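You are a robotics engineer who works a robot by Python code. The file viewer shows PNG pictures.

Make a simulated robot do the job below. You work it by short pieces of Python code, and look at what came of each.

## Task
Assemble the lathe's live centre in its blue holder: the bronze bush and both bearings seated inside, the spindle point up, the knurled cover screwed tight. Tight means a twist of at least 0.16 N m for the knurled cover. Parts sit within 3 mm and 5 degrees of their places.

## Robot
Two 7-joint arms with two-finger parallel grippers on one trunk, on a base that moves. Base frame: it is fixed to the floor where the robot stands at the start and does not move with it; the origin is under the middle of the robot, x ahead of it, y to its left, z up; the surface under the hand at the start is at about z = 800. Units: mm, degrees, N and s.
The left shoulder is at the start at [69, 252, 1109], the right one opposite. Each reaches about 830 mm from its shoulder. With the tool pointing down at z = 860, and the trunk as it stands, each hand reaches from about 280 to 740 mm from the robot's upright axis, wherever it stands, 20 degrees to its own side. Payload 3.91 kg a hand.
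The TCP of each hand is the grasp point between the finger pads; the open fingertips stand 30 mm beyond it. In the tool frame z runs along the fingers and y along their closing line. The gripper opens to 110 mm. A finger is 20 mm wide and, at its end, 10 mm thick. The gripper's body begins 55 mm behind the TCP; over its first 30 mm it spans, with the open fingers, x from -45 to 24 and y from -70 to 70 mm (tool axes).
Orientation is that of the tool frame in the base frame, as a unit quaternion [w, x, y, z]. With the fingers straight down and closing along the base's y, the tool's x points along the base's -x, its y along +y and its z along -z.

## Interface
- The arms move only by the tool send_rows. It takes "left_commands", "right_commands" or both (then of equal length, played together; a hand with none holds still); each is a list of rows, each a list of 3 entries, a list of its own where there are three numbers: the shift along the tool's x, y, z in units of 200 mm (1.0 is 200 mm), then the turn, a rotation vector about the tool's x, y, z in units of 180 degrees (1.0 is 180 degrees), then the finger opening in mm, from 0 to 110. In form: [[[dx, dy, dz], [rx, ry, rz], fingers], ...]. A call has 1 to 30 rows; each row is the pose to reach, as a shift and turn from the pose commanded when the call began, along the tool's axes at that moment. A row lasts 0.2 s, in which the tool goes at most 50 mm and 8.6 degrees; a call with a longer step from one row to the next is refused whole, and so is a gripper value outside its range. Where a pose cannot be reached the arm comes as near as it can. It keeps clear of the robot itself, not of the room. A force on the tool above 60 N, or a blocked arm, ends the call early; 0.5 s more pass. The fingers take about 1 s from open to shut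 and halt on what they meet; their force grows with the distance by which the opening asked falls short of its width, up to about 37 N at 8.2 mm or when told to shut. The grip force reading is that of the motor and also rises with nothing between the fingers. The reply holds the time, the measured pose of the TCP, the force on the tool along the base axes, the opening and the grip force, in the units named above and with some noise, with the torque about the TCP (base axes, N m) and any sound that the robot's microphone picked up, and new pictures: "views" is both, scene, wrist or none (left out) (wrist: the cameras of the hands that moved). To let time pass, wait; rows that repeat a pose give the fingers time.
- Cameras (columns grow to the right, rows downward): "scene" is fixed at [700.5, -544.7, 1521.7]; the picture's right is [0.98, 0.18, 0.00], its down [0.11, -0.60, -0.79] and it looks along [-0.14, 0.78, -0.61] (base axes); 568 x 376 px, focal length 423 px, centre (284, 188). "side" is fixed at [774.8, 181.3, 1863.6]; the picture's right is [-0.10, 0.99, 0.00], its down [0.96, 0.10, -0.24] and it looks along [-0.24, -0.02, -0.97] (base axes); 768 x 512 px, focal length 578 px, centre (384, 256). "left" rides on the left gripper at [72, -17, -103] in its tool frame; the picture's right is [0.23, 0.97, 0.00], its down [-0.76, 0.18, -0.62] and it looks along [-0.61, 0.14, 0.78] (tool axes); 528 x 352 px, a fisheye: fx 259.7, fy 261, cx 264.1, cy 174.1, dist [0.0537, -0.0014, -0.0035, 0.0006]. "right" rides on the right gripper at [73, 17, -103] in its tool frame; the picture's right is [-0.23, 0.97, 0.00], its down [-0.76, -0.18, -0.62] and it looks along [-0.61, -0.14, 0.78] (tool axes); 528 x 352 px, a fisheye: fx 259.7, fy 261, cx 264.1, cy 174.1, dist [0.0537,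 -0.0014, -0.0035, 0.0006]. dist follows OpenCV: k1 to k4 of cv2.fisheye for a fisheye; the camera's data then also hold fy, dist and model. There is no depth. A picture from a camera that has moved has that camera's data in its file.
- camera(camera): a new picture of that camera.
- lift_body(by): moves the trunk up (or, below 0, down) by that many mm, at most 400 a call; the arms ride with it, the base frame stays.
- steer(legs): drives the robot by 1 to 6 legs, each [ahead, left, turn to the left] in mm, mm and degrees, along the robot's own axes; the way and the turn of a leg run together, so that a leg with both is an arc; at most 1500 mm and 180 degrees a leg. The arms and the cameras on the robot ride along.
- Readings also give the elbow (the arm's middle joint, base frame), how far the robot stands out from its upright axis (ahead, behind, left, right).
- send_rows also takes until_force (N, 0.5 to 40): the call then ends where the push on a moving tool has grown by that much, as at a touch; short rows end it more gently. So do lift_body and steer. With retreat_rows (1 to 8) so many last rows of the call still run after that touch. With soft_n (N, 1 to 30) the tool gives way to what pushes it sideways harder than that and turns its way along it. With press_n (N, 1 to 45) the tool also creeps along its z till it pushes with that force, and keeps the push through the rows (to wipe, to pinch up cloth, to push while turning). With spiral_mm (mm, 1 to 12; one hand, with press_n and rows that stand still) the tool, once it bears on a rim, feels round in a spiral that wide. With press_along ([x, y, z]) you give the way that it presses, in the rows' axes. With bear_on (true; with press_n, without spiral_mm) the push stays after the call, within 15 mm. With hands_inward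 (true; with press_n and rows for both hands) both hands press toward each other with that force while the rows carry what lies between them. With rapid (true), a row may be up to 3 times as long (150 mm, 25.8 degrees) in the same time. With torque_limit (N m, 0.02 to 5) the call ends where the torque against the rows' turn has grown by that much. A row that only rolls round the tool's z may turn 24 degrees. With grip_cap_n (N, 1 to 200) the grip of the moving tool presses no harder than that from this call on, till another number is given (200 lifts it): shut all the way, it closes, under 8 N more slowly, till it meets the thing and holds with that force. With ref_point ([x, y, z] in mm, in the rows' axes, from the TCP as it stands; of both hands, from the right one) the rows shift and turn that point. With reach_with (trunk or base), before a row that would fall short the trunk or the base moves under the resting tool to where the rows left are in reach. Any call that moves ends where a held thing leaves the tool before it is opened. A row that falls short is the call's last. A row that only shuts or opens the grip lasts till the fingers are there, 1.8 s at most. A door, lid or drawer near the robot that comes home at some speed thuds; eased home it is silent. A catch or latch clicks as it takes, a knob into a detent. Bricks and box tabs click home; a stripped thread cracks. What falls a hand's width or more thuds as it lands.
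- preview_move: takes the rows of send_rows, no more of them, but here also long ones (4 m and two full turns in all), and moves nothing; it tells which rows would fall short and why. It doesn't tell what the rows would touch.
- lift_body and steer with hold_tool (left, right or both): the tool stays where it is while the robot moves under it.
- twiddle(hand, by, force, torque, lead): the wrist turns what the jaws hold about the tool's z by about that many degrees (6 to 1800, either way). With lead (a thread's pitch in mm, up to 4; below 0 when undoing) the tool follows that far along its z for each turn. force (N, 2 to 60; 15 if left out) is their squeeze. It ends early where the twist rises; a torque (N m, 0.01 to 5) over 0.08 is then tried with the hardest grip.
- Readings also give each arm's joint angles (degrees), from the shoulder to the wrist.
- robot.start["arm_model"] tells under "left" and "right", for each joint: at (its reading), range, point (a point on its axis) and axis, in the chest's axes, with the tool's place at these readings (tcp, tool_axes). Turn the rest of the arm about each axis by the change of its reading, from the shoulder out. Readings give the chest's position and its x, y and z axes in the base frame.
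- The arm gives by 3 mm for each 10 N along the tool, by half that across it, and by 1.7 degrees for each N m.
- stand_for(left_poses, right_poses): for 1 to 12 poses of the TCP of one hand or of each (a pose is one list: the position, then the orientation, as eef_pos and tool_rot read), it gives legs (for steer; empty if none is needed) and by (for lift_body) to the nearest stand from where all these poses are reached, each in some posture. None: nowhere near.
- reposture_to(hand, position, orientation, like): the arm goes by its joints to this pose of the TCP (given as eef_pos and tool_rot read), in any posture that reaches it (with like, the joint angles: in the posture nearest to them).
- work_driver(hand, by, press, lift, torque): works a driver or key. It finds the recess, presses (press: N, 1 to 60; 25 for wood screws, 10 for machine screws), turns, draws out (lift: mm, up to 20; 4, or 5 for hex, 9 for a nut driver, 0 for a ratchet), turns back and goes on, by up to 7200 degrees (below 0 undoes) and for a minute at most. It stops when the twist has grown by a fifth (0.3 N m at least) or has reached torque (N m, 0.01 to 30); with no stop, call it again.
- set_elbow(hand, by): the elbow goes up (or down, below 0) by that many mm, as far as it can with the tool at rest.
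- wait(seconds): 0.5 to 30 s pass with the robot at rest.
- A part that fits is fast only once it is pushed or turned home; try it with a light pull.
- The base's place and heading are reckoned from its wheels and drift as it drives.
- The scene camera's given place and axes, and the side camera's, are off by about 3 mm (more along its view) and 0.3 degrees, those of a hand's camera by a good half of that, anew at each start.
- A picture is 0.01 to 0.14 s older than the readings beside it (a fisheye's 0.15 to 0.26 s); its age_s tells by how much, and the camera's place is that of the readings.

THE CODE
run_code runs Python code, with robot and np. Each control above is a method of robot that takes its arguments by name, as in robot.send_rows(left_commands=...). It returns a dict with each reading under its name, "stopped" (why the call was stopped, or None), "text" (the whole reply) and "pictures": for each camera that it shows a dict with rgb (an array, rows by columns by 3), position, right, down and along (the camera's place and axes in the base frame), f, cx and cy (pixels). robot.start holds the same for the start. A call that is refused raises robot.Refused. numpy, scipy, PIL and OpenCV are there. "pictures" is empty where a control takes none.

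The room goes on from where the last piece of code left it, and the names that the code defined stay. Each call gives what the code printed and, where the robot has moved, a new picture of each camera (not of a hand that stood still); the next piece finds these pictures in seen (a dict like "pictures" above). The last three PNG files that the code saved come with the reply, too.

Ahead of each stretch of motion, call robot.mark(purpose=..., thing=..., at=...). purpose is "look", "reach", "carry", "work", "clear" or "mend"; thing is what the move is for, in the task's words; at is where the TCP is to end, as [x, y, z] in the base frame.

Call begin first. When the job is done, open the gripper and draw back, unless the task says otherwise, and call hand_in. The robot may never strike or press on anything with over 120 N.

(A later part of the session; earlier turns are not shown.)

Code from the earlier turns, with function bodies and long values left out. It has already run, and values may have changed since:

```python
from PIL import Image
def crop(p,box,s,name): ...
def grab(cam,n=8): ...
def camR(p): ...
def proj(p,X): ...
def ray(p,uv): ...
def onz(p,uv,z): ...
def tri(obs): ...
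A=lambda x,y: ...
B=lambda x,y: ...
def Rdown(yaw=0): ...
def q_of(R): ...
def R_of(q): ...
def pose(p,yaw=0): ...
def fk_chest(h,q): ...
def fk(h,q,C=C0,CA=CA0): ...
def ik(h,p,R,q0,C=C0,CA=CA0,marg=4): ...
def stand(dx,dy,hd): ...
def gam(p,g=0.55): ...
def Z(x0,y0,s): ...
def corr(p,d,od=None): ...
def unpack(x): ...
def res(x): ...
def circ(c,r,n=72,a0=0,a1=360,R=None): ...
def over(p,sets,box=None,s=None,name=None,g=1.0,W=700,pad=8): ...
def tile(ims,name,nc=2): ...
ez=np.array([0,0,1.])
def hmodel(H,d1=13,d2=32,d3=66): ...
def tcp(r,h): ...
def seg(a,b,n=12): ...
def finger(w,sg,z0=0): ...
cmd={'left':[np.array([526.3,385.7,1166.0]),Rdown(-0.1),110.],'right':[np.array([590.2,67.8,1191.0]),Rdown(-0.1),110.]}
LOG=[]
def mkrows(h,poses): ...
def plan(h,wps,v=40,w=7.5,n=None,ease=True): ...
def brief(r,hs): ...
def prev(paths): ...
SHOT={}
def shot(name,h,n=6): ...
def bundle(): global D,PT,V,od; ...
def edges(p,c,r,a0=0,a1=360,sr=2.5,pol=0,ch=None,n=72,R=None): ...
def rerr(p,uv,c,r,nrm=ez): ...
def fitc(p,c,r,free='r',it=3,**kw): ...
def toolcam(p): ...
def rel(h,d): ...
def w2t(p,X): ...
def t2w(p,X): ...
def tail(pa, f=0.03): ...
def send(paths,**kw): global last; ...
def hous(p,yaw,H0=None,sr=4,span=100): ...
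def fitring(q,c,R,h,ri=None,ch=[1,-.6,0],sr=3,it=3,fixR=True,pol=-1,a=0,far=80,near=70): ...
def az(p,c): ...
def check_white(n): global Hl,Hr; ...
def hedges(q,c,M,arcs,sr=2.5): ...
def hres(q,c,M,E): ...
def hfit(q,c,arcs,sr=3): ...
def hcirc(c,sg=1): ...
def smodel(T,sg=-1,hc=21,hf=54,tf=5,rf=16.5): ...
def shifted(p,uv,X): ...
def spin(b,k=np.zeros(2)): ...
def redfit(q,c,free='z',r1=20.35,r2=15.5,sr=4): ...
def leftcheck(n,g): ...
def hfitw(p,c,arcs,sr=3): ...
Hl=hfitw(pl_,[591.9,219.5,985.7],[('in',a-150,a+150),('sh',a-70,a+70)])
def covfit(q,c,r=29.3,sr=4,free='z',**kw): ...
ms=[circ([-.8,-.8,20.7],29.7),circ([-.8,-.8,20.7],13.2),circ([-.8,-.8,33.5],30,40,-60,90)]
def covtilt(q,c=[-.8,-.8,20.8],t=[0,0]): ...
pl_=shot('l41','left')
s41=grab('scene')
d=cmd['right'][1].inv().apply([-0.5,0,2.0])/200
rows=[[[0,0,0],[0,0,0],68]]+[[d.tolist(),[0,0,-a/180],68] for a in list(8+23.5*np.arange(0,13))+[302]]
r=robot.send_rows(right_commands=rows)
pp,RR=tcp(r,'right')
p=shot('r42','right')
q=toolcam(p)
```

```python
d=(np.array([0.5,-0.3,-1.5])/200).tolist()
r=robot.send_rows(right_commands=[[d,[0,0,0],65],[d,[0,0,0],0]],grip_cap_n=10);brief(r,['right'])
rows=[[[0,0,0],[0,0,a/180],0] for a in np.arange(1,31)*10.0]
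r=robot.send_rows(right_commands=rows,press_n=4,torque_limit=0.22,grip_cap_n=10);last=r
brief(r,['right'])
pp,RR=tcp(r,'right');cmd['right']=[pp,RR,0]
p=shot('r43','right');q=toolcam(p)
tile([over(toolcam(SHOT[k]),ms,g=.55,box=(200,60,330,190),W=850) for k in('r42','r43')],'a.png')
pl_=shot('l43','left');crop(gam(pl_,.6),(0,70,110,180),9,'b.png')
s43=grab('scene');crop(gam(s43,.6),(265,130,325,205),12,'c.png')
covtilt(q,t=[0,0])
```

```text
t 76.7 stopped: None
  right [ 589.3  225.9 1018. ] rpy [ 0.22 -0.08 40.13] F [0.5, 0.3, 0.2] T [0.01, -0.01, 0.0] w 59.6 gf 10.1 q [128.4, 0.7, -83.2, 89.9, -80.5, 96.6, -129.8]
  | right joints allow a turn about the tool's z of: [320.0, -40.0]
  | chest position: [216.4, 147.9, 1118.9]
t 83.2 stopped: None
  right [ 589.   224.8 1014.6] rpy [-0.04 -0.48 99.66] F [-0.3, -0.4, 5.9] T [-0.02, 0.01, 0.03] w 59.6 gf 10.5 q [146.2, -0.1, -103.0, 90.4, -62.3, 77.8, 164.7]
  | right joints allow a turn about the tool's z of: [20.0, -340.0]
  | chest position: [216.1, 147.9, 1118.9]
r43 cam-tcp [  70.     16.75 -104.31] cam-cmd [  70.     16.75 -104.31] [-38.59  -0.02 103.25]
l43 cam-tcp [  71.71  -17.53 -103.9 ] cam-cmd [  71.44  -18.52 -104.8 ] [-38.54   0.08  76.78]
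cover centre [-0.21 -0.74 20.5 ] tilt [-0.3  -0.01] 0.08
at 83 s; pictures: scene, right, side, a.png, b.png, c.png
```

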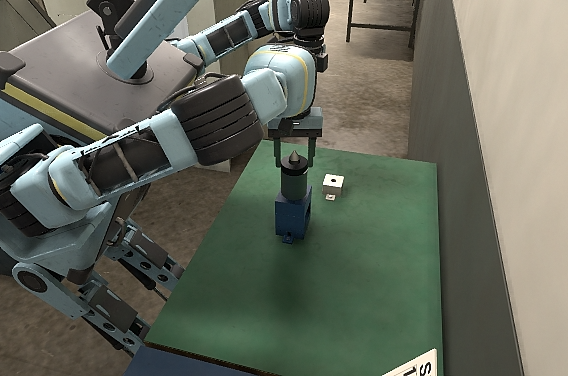

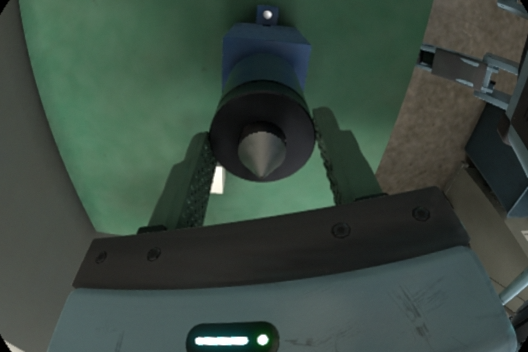

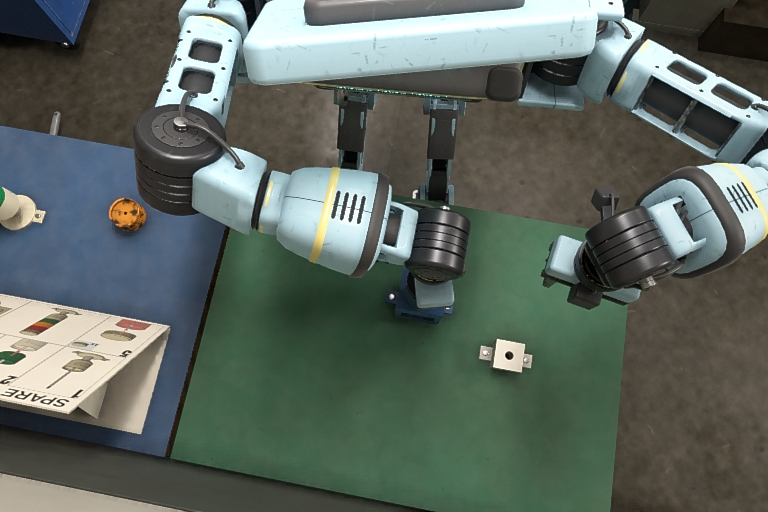

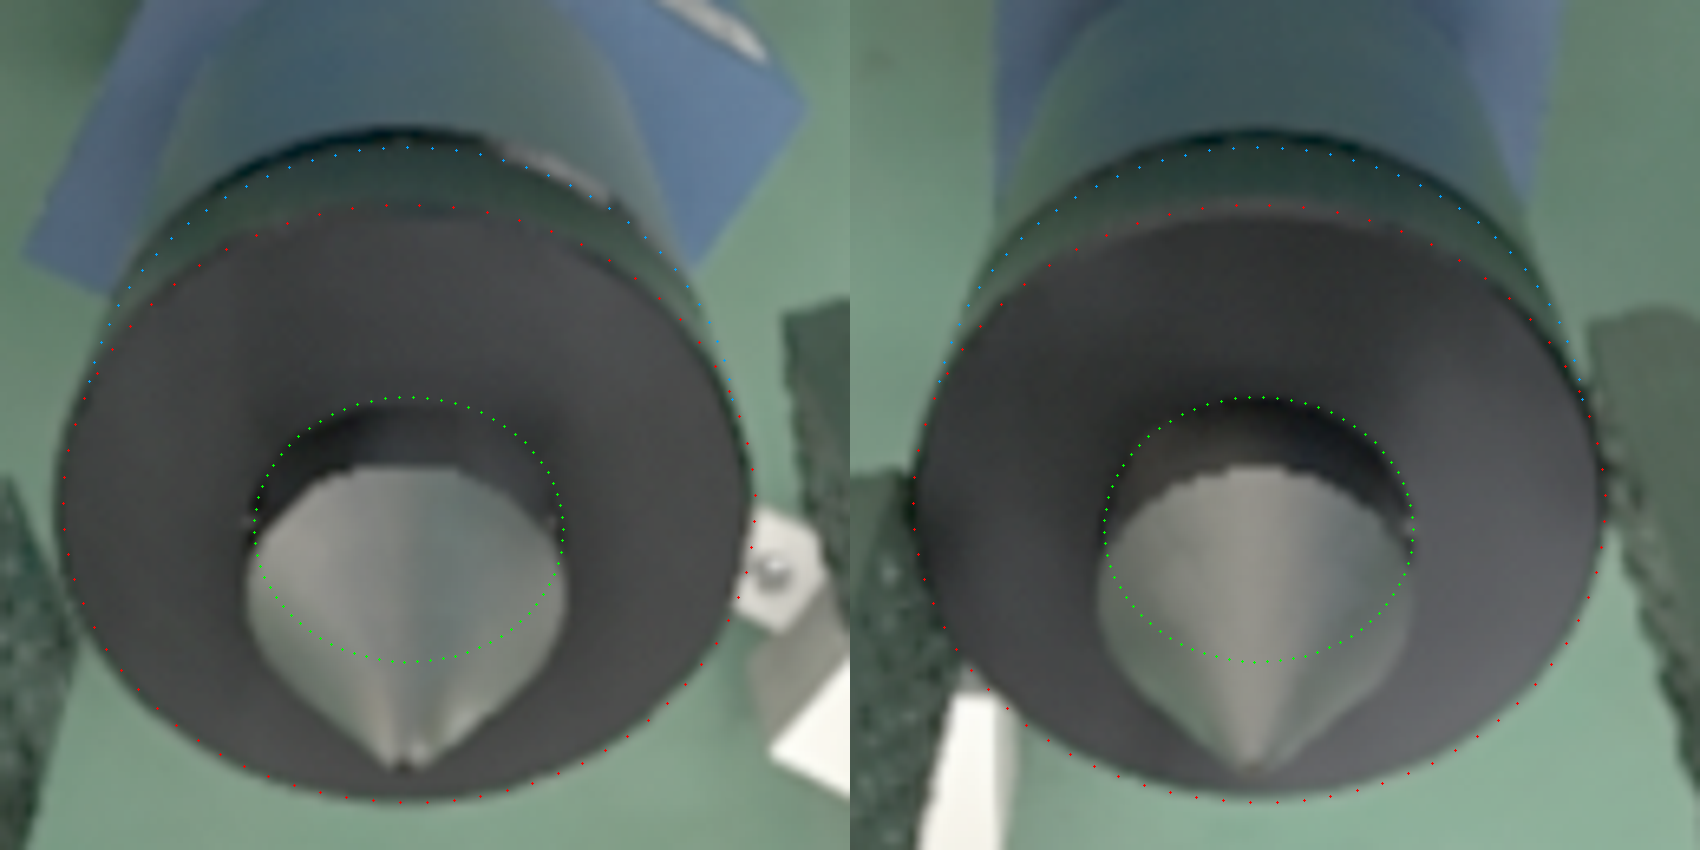

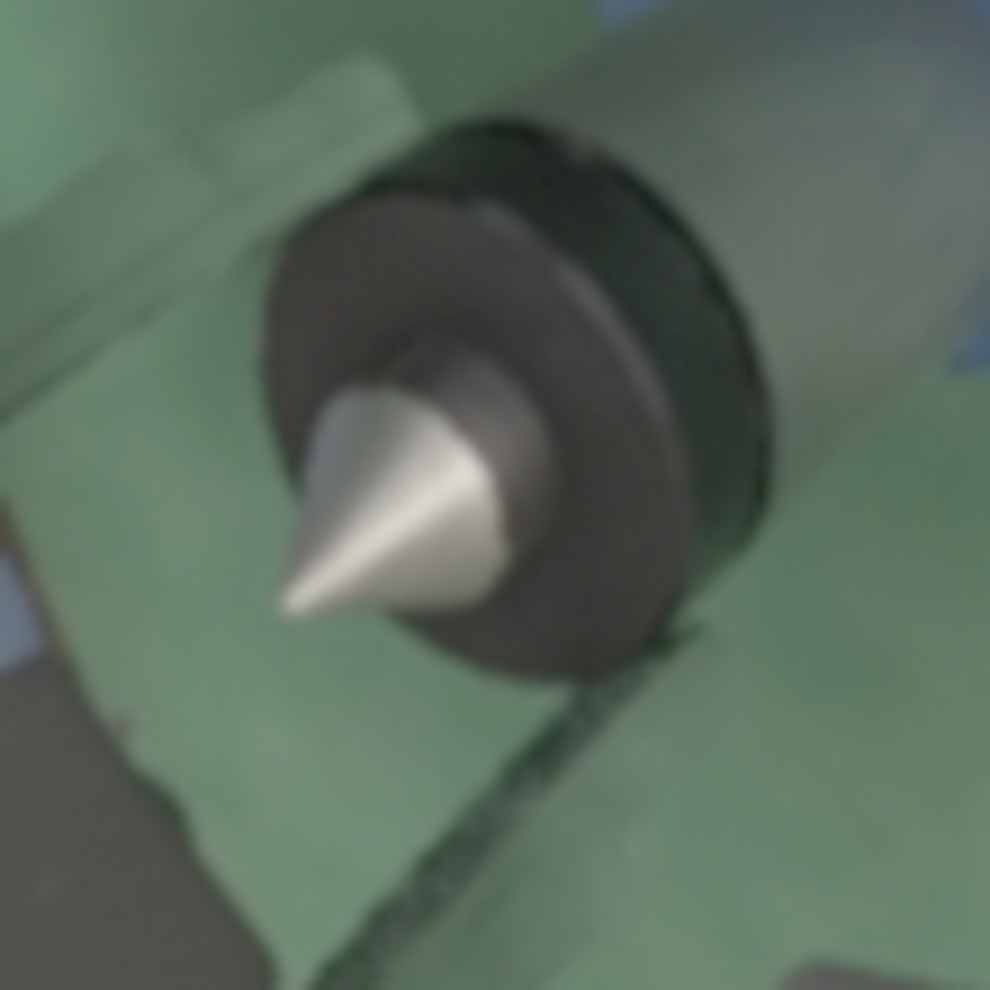

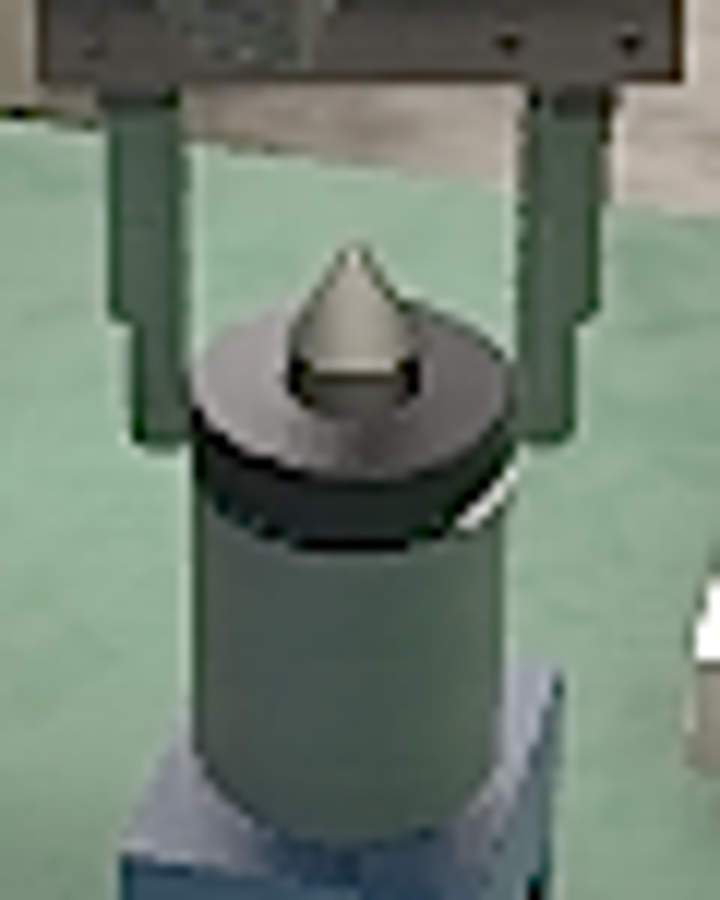

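```python
d=(np.array([0,0,-2.6])/200).tolist()
rows=[[[0,0,0],[0,0,0],68]]+[[d,[0,0,-a/180],68] for a in list(8+23.5*np.arange(0,13))+[300]]
r=robot.send_rows(right_commands=rows);last=r;brief(r,['right'])
pp,RR=tcp(r,'right');cmd['right']=[pp,RR,68]
p=shot('r44','right');x=covtilt(toolcam(p),t=[0,0])
dd=np.clip(x[:3]-[-0.3,-0.75,21.0],-2,2);print(dd)
d=(dd/200).tolist()
r=robot.send_rows(right_commands=[[d,[0,0,0],65],[d,[0,0,0],0]],grip_cap_n=10);brief(r,['right'])
rows=[[[0,0,0],[0,0,a/180],0] for a in np.arange(1,31)*9.5]
r=robot.send_rows(right_commands=rows,press_n=3,torque_limit=0.22,grip_cap_n=10);last=r
brief(r,['right'])
pp,RR=tcp(r,'right');cmd['right']=[pp,RR,0]
p=shot('r45','right');q=toolcam(p)
tile([over(toolcam(SHOT[k]),ms,g=.55,box=(200,60,330,190),W=850) for k in('r44','r45')],'a.png')
pl_=shot('l45','left');crop(gam(pl_,.6),(0,70,110,180),9,'b.png')
s45=grab('scene');crop(gam(s45,.6),(265,130,325,205),12,'c.png')
covtilt(q,t=[0,0])
```

```text
t 87.1 stopped: None
  right [ 587.4  226.7 1015.4] rpy [ 0.25  0.03 39.88] F [-0.5, -0.1, -0.1] T [0.01, 0.03, 0.01] w 67.4 gf 0.0 q [125.7, 0.3, -80.5, 90.1, -83.1, 99.2, -129.2]
  | right joints allow a turn about the tool's z of: [320.0, -40.0]
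  | chest position: [216.4, 148.0, 1118.8]
r44 cam-tcp [  70.71   16.49 -103.69] cam-cmd [  70.71   16.49 -103.69] [-38.62   0.01 103.01]
cover centre [-0.08 -0.9  20.67] tilt [0.22 0.17] 0.07
[ 0.22 -0.15 -0.33]
t 88.0 stopped: None
  right [ 590.2  227.3 1015.9] rpy [ 0.11 -0.04 39.99] F [0.1, -1.1, -0.2] T [-0.02, 0.01, 0.0] w 59.3 gf 10.8 q [125.8, 0.3, -80.5, 90.0, -83.1, 99.3, -129.3]
  | right joints allow a turn about the tool's z of: [320.0, -40.0]
  | chest position: [216.4, 148.0, 1118.8]
t 94.5 stopped: None
  right [ 587.9  225.3 1014.9] rpy [ -0.13  -0.22 114.5 ] F [1.2, -1.6, 2.4] T [-0.1, -0.01, 0.02] w 59.3 gf 11.0 q [138.2, 0.9, -94.3, 90.2, -70.8, 86.0, 153.3]
  | right joints allow a turn about the tool's z of: [20.0, -320.0]
  | chest position: [216.3, 147.8, 1118.8]
r45 cam-tcp [  71.57   14.75 -103.01] cam-cmd [  71.57   14.75 -103.01] [-38.5    0.11 103.12]
l45 cam-tcp [  71.71  -17.53 -104.  ] cam-cmd [  71.25  -18.47 -104.8 ] [-38.53   0.08  76.78]
cover centre [-0.12 -0.72 21.6 ] tilt [-0.01 -0.04] 0.07
at 95 s; pictures: scene, right, side, a.png, b.png, c.png
```

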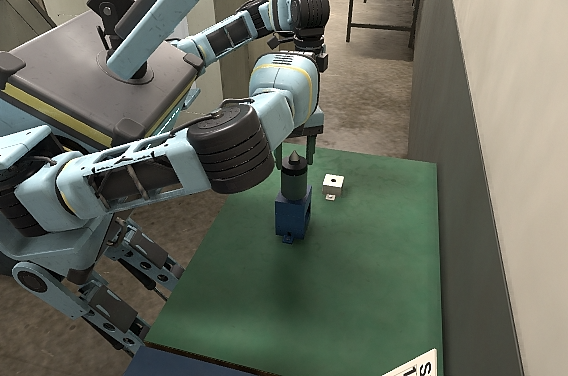

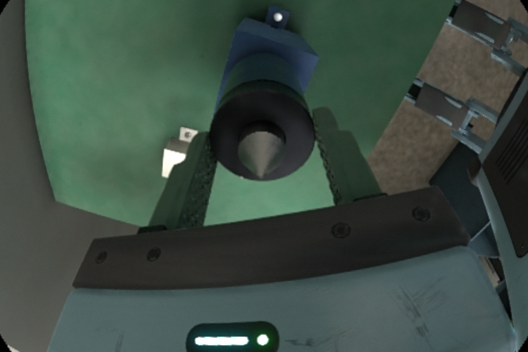

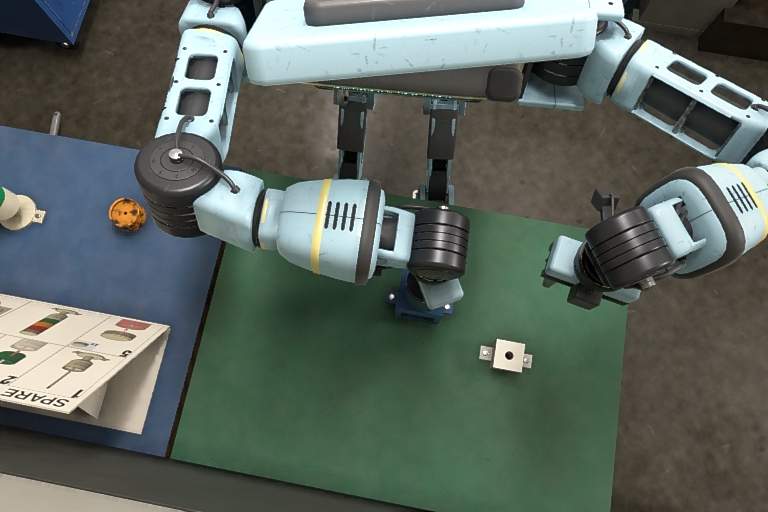

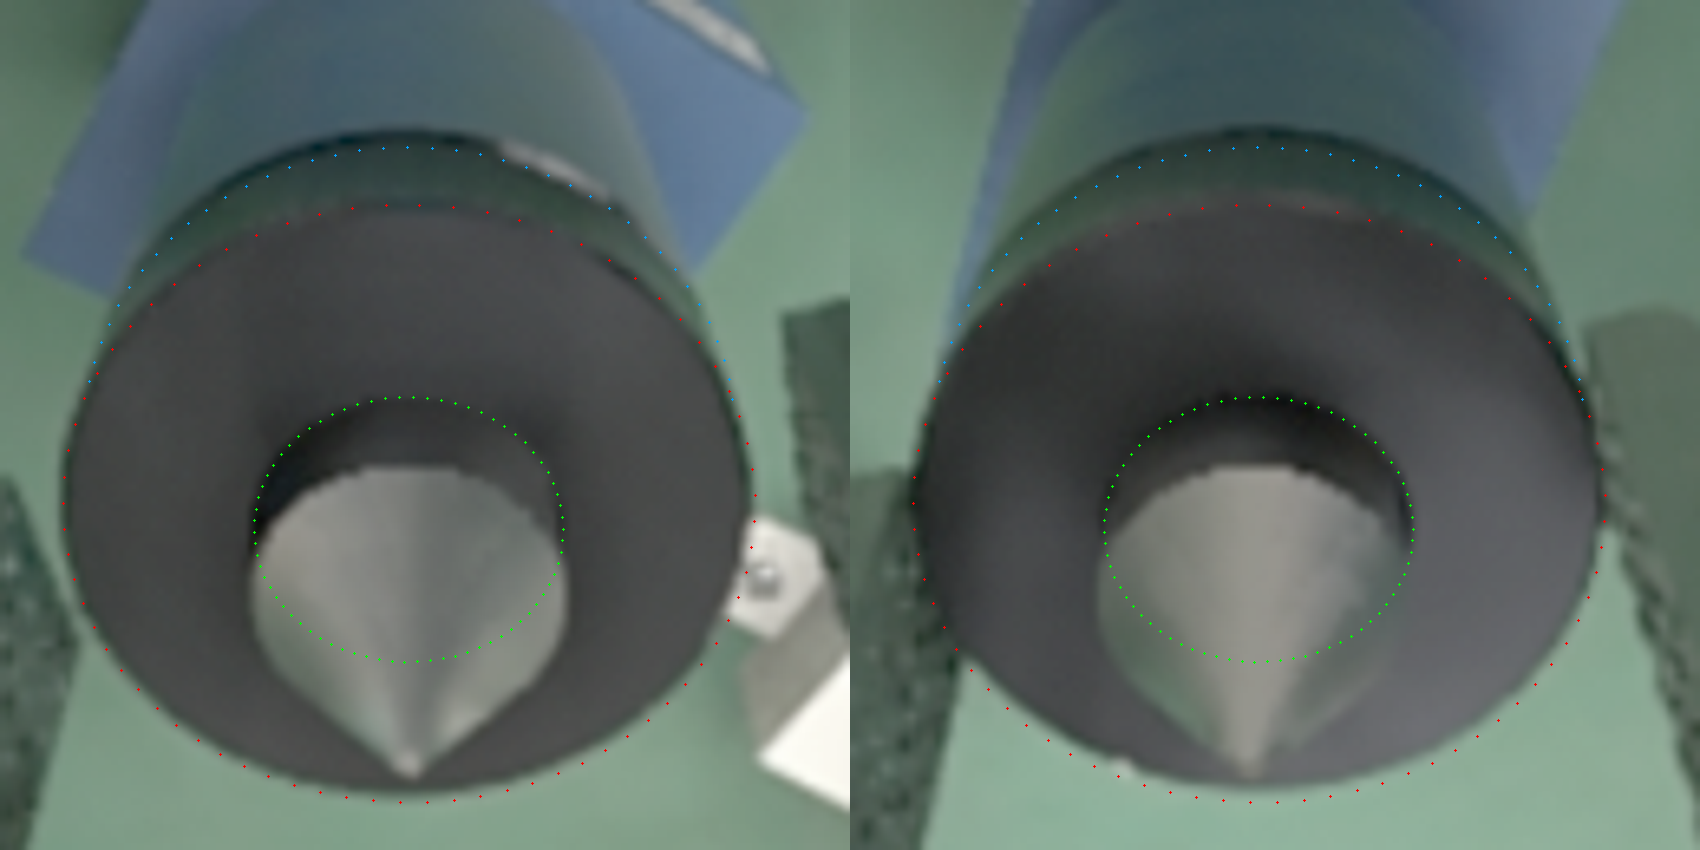

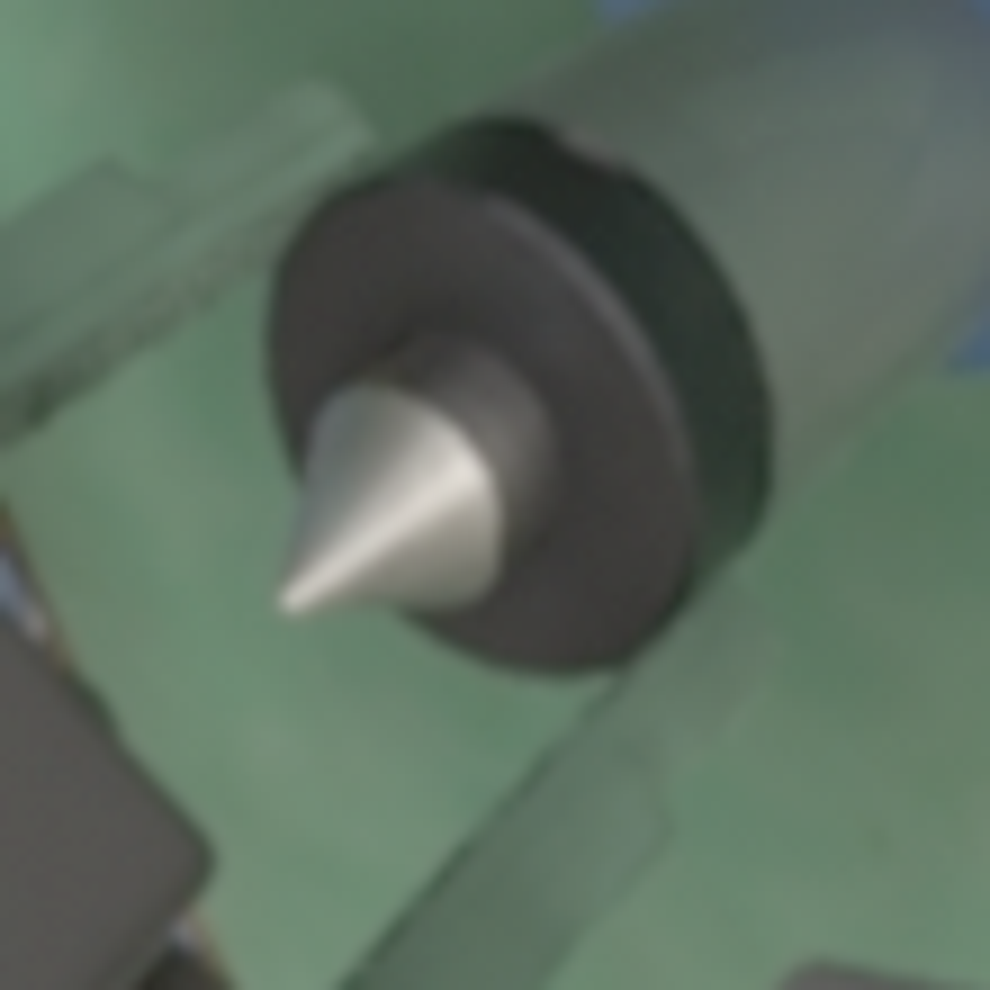

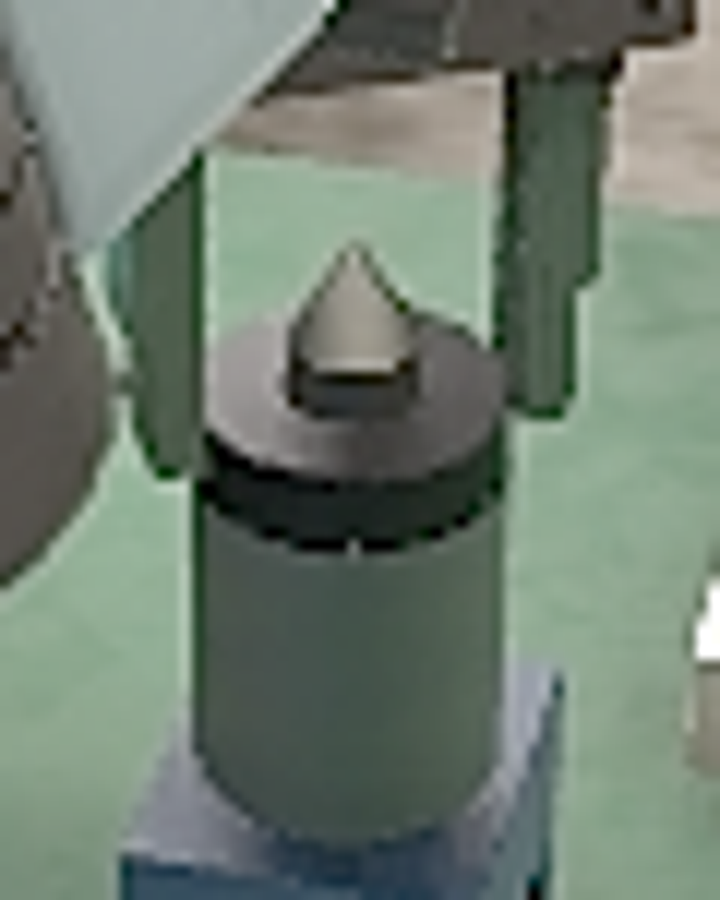

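```python
d=(np.array([0,0,-1.0])/200).tolist()
rows=[[[0,0,0],[0,0,0],68]]+[[d,[0,0,-a/180],68] for a in list(8+23.5*np.arange(0,12))+[278]]
r=robot.send_rows(right_commands=rows);last=r;brief(r,['right'])
pp,RR=tcp(r,'right');cmd['right']=[pp,RR,68]
p=shot('r46','right');x=covtilt(toolcam(p),t=[0,0])
dd=np.clip(x[:3]-[-0.3,-0.75,21.5],-2,2);print(dd)
d=(dd/200).tolist()
r=robot.send_rows(right_commands=[[d,[0,0,0],65],[d,[0,0,0],0]],grip_cap_n=10);brief(r,['right'])
rows=[[[0,0,0],[0,0,a/180],0] for a in np.arange(1,31)*8.5]
r=robot.send_rows(right_commands=rows,press_n=3,torque_limit=0.22,grip_cap_n=10);last=r
brief(r,['right'])
pp,RR=tcp(r,'right');cmd['right']=[pp,RR,0]
p=shot('r47','right');q=toolcam(p)
tile([over(toolcam(SHOT[k]),ms,g=.55,box=(200,60,330,190),W=850) for k in('r46','r47')],'a.png')
pl_=shot('l47','left');crop(gam(pl_,.6),(0,70,110,180),9,'b.png')
s47=grab('scene');crop(gam(s47,.6),(265,130,325,205),12,'c.png')
covtilt(q,t=[0,0])
```

```text
t 98.0 stopped: None
  right [ 588.9  226.  1014.1] rpy [ 0.28  0.15 32.99] F [0.1, 0.3, 0.5] T [0.01, -0.03, -0.01] w 68.1 gf 0.0 q [123.8, 0.0, -79.1, 90.2, -84.9, 100.7, -122.0]
  | right joints allow a turn about the tool's z of: [300.0, -50.0]
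  | chest position: [217.2, 147.5, 1119.2]
r46 cam-tcp [  72.31   18.31 -104.12] cam-cmd [  72.31   18.31 -104.12] [-38.7    0.01 103.1 ]
cover centre [ 0.4  -1.61 21.2 ] tilt [ 0.08 -0.24] 0.07
[ 0.7  -0.86 -0.3 ]
t 99.0 stopped: None
  right [ 588.4  224.5 1016.3] rpy [ 0.25  0.04 33.1 ] F [-0.3, 0.2, -0.4] T [0.01, 0.01, -0.04] w 60.0 gf 11.2 q [124.0, 0.2, -78.9, 90.3, -84.7, 100.8, -122.1]
  | right joints allow a turn about the tool's z of: [300.0, -50.0]
  | chest position: [217.2, 147.5, 1119.2]
t 104.0 stopped: stopped in row 21 (right hand): the torque grew by the amount asked; the commanded pose is now the measured one
  right [ 587.9  224.8 1014.2] rpy [  -0.36    0.01 -139.61] F [-1.0, 0.5, 1.1] T [-0.03, 0.02, -0.04] w 58.9 gf 8.8 q [128.4, 1.0, -84.1, 90.5, -80.3, 95.7, 50.0]
  | right joints allow a turn about the tool's z of: [140.0, -220.0]
  | chest position: [217.2, 147.5, 1119.2]
  | stopped in row 21 (right hand): the torque grew by the amount asked; the commanded pose is now the measured one
r47 cam-tcp [  73.65   16.82 -102.59] cam-cmd [  73.65   16.82 -102.59] [-38.53   0.15 103.07]
l47 cam-tcp [  71.61  -17.51 -104.  ] cam-cmd [  71.18  -18.35 -104.8 ] [-38.54   0.08  76.78]
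cover centre [ 0.63 -0.68 20.47] tilt [-0.25  0.06] 0.08
at 104 s; pictures: scene, right, side, a.png, b.png, c.png
```

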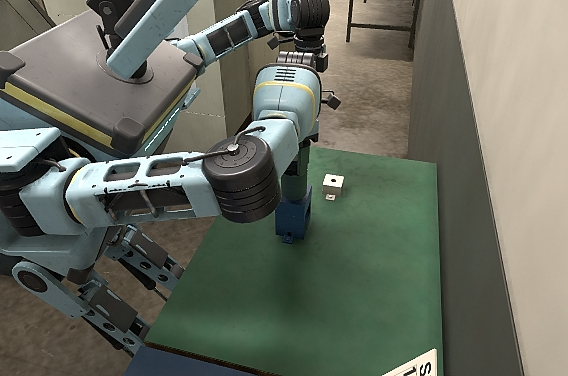

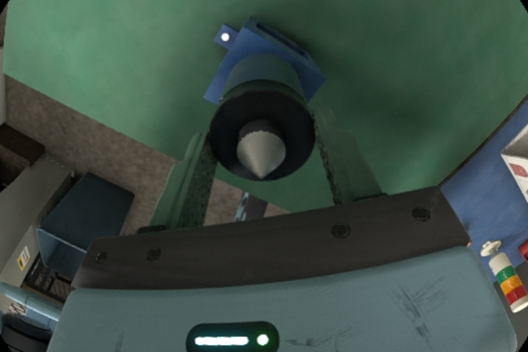

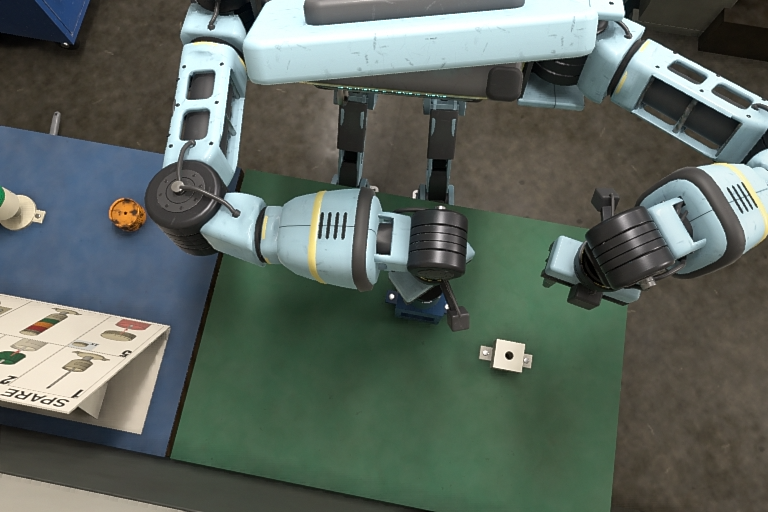

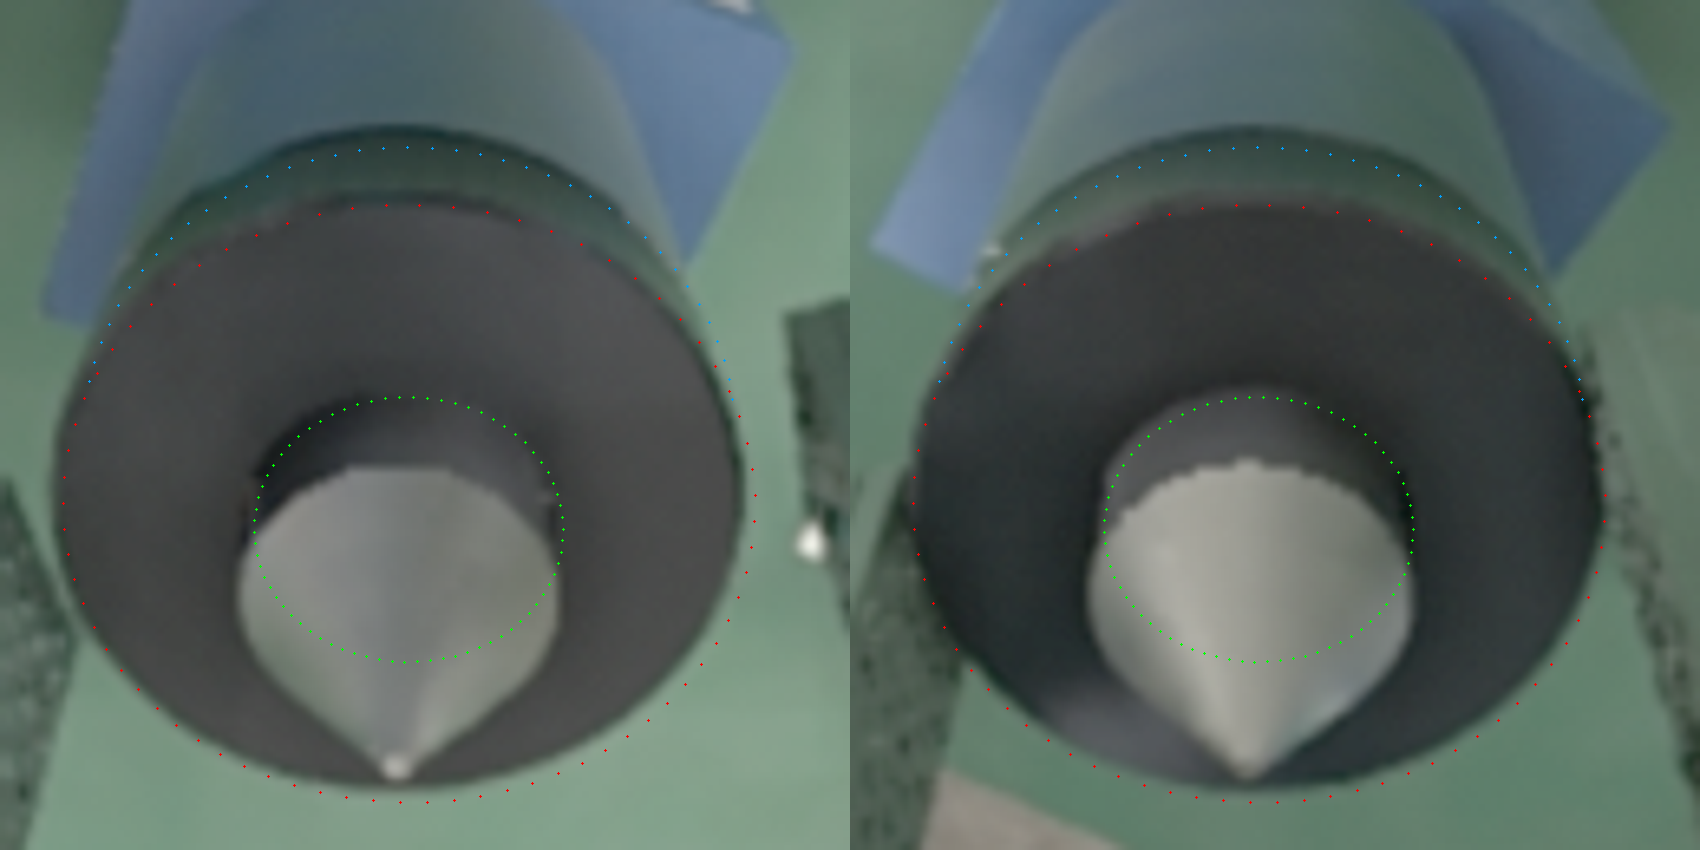

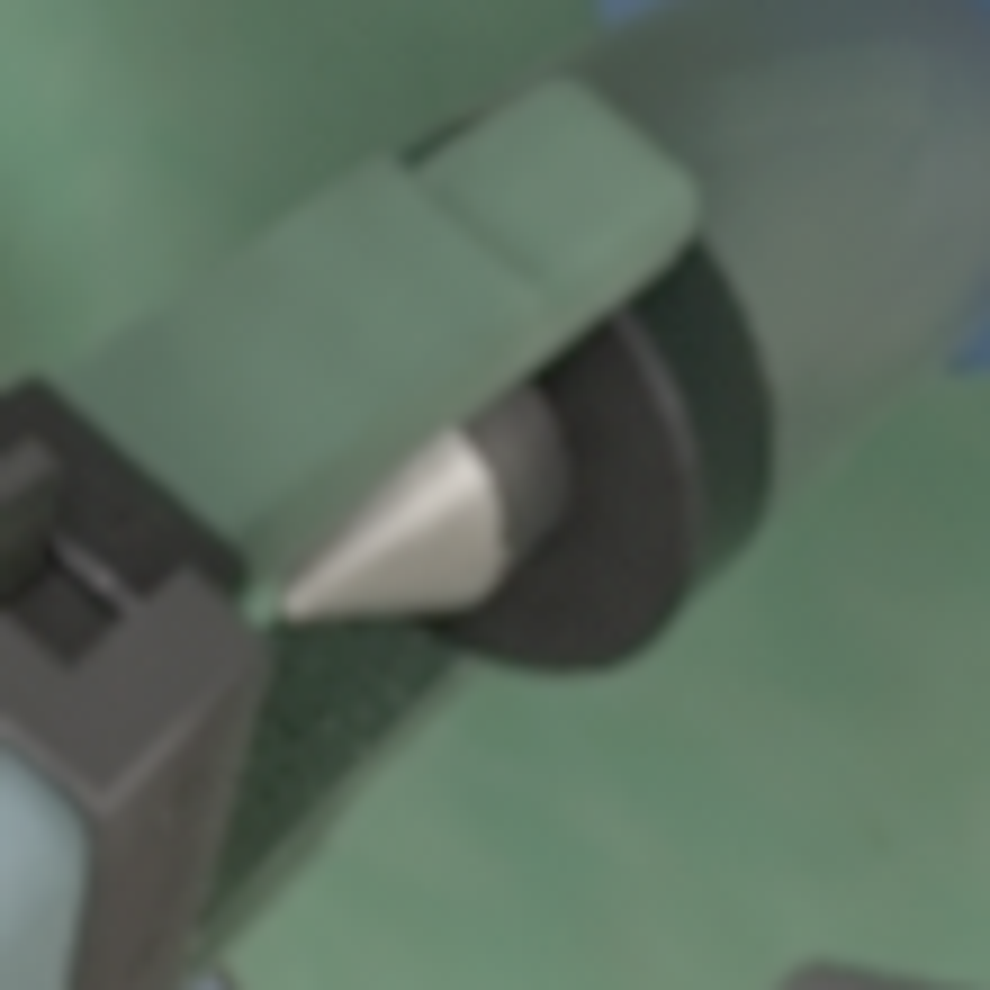

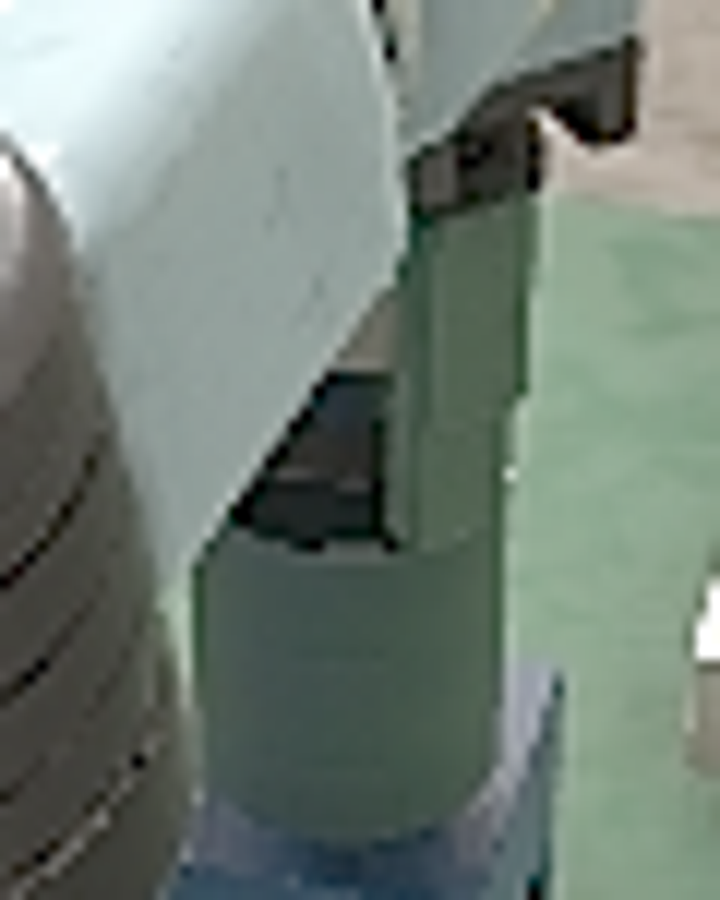

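```python
rows=[[[0,0,0],[0,0,a/180],0] for a in np.arange(1,21)*0.7]
r=robot.send_rows(right_commands=rows,torque_limit=0.35,grip_cap_n=20);last=r
brief(r,['right'])
pp,RR=tcp(r,'right');cmd['right']=[pp,RR,0]
```

```text
t 108.7 stopped: stopped in row 16 (right hand): the torque grew by the amount asked; the commanded pose is now the measured one
  right [ 587.9  224.9 1014.2] rpy [  -0.14   -0.08 -148.53] F [0.4, 0.2, -1.2] T [-0.01, -0.01, -0.07] w 59.1 gf 17.9 q [128.7, 1.0, -84.5, 90.5, -80.0, 95.4, 58.9]
  | right joints allow a turn about the tool's z of: [130.0, -230.0]
  | chest position: [217.2, 147.5, 1119.2]
  | stopped in row 16 (right hand): the torque grew by the amount asked; the commanded pose is now the measured one
at 109 s; pictures: scene, right, side
```

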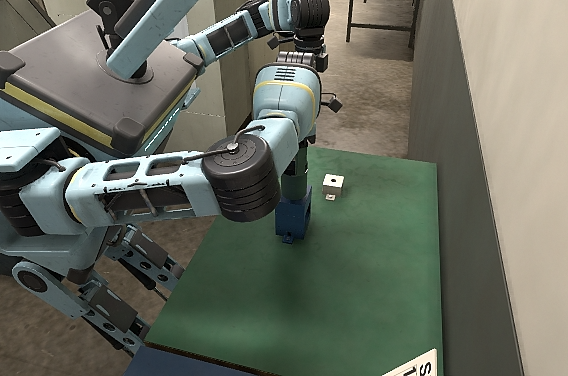

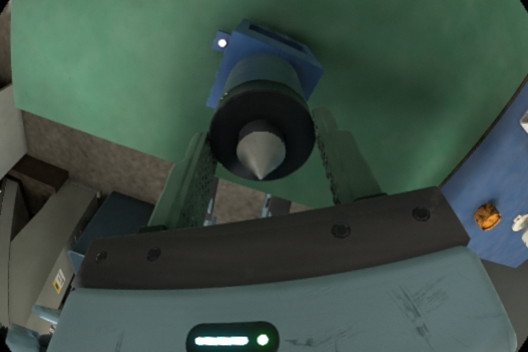

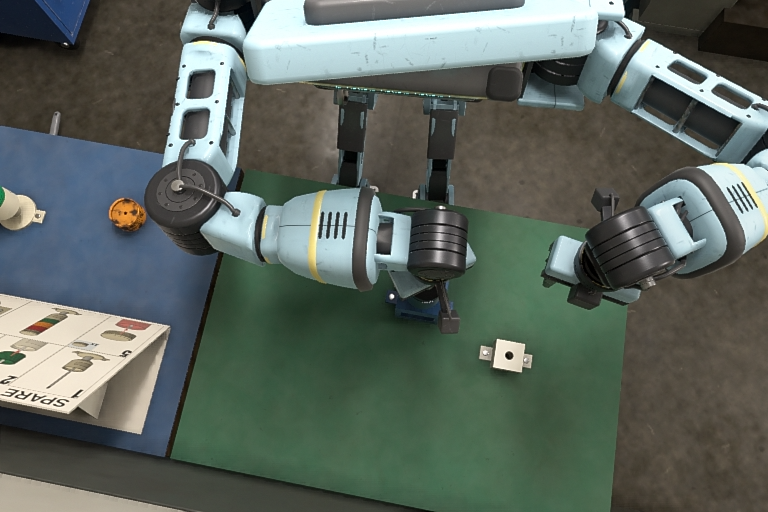

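```python
tot=0
for i in range(6):
    a=0.6;tot+=a
    r=robot.send_rows(right_commands=[[[0,0,0],[0,0,a/180],0]]);last=r
    tz=r['right_ft_torque'][2]
    print(round(tot,1),r['stopped'],r['right_ft_torque'],r['right_ft_force'],r['right_joint angles'][6],(tcp(r,'right')[1]*Rdown(0).inv()).as_euler('xyz',degrees=True),[l for l in r['text'].split('\n') if 'sound' in l or 'heard' in l])
    if tz>=0.28: break
pp,RR=tcp(r,'right');cmd['right']=[pp,RR,0]
```

```text
0.6 None [-0.01, -0.01, 0.17] [0.2, -0.4, 0.0] 59.0 [  -0.14   -0.08 -148.57] []
1.2 None [0.0, 0.03, 0.48] [0.8, 0.1, -0.5] 59.1 [  -0.14   -0.08 -148.79] []
at 109 s; pictures: scene, side
```

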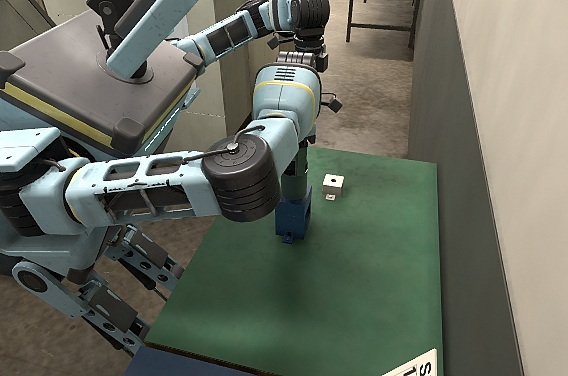

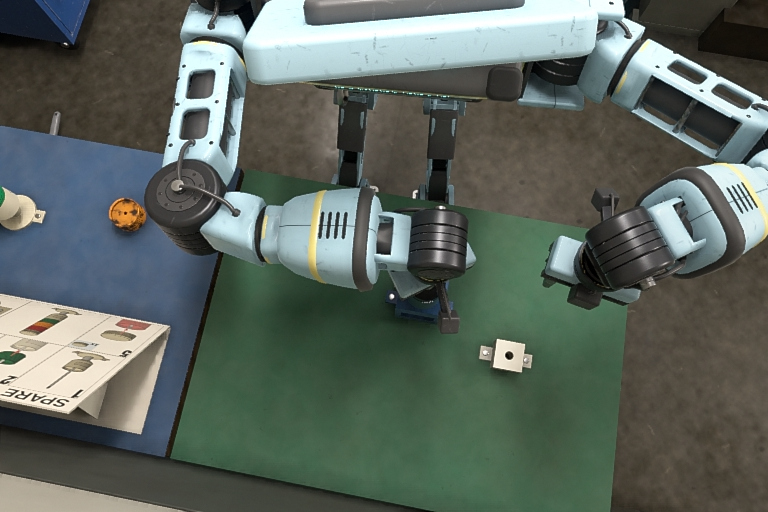

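```python
robot.mark(purpose='clear',thing='knurled cover',at=[560,60,1110])
c,Rz,_=cmd['right']
r=send({'right':[(c,Rz,76)]})
pa=plan('right',[(c+[0,0,55],Rz,80),([580,170,1100],Rz,85),([560,60,1110],Rz,90)],v=36)
prev({'right':pa})
r=send({'right':pa})
pl_=shot('l50','left');s50=grab('scene');d50=grab('side')
tile([np.array(Image.fromarray(gam(pl_,.6)).crop((10,60,110,160)).resize((700,700),Image.BICUBIC)),np.array(Image.fromarray(gam(d50,.7)).crop((385,250,465,330)).resize((700,700),Image.BICUBIC))],'a.png')
p2=dict(pl_)
for k in['position','right','down','along']:p2[k]=SHOT['l31'][k]
tile([over(pp_,hcirc(Hl,-1)[2:]+[circ(Hl+1.5*ez,29.7),(Hl+36.5*ez)[None]],g=.6,box=(15,70,100,155),W=750) for pp_ in (dict(SHOT['l35'],**{k:p2[k] for k in['position','right','down','along']}),p2)],'b.png')
print([l for rr in LOG for l in rr['text'].split('\n') if any(w in l.lower() for w in('sound','thud','crack','click','heard'))])
```

```text
t 110.0 stopped: None
  right [ 587.8  224.9 1014.2] rpy [  -0.25   -0.05 -149.62] F [0.3, 0.1, 0.7] T [0.0, 0.0, 0.0] w 76.1 gf 0.1 q [128.8, 1.0, -84.5, 90.6, -80.0, 95.3, 60.0]
  | left_mean force: [0.01, 0.04, -0.02]
  | right_mean force: [0.58, 0.21, -0.07]
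  | right joints allow a turn about the tool's z of: [130.0, -230.0]
  | chest position: [217.2, 147.5, 1119.2]
every row is in reach
t 112.1 stopped: None
  right [ 557.1   60.3 1108.9] rpy [  -0.41    0.23 -149.62] F [0.4, -0.4, -0.1] T [-0.01, -0.01, -0.02] w 89.3 gf 0.1 q [139.8, 28.6, -78.9, 112.0, -64.7, 101.4, 57.3]
  | right joints allow a turn about the tool's z of: [130.0, -230.0]
  | chest position: [216.7, 147.2, 1119.3]
l50 cam-tcp [  71.68  -17.25 -103.9 ] cam-cmd [  71.23  -18.15 -104.7 ] [-38.53   0.06  76.76]
[]
at 112 s; pictures: scene, right, side, a.png, b.png
```

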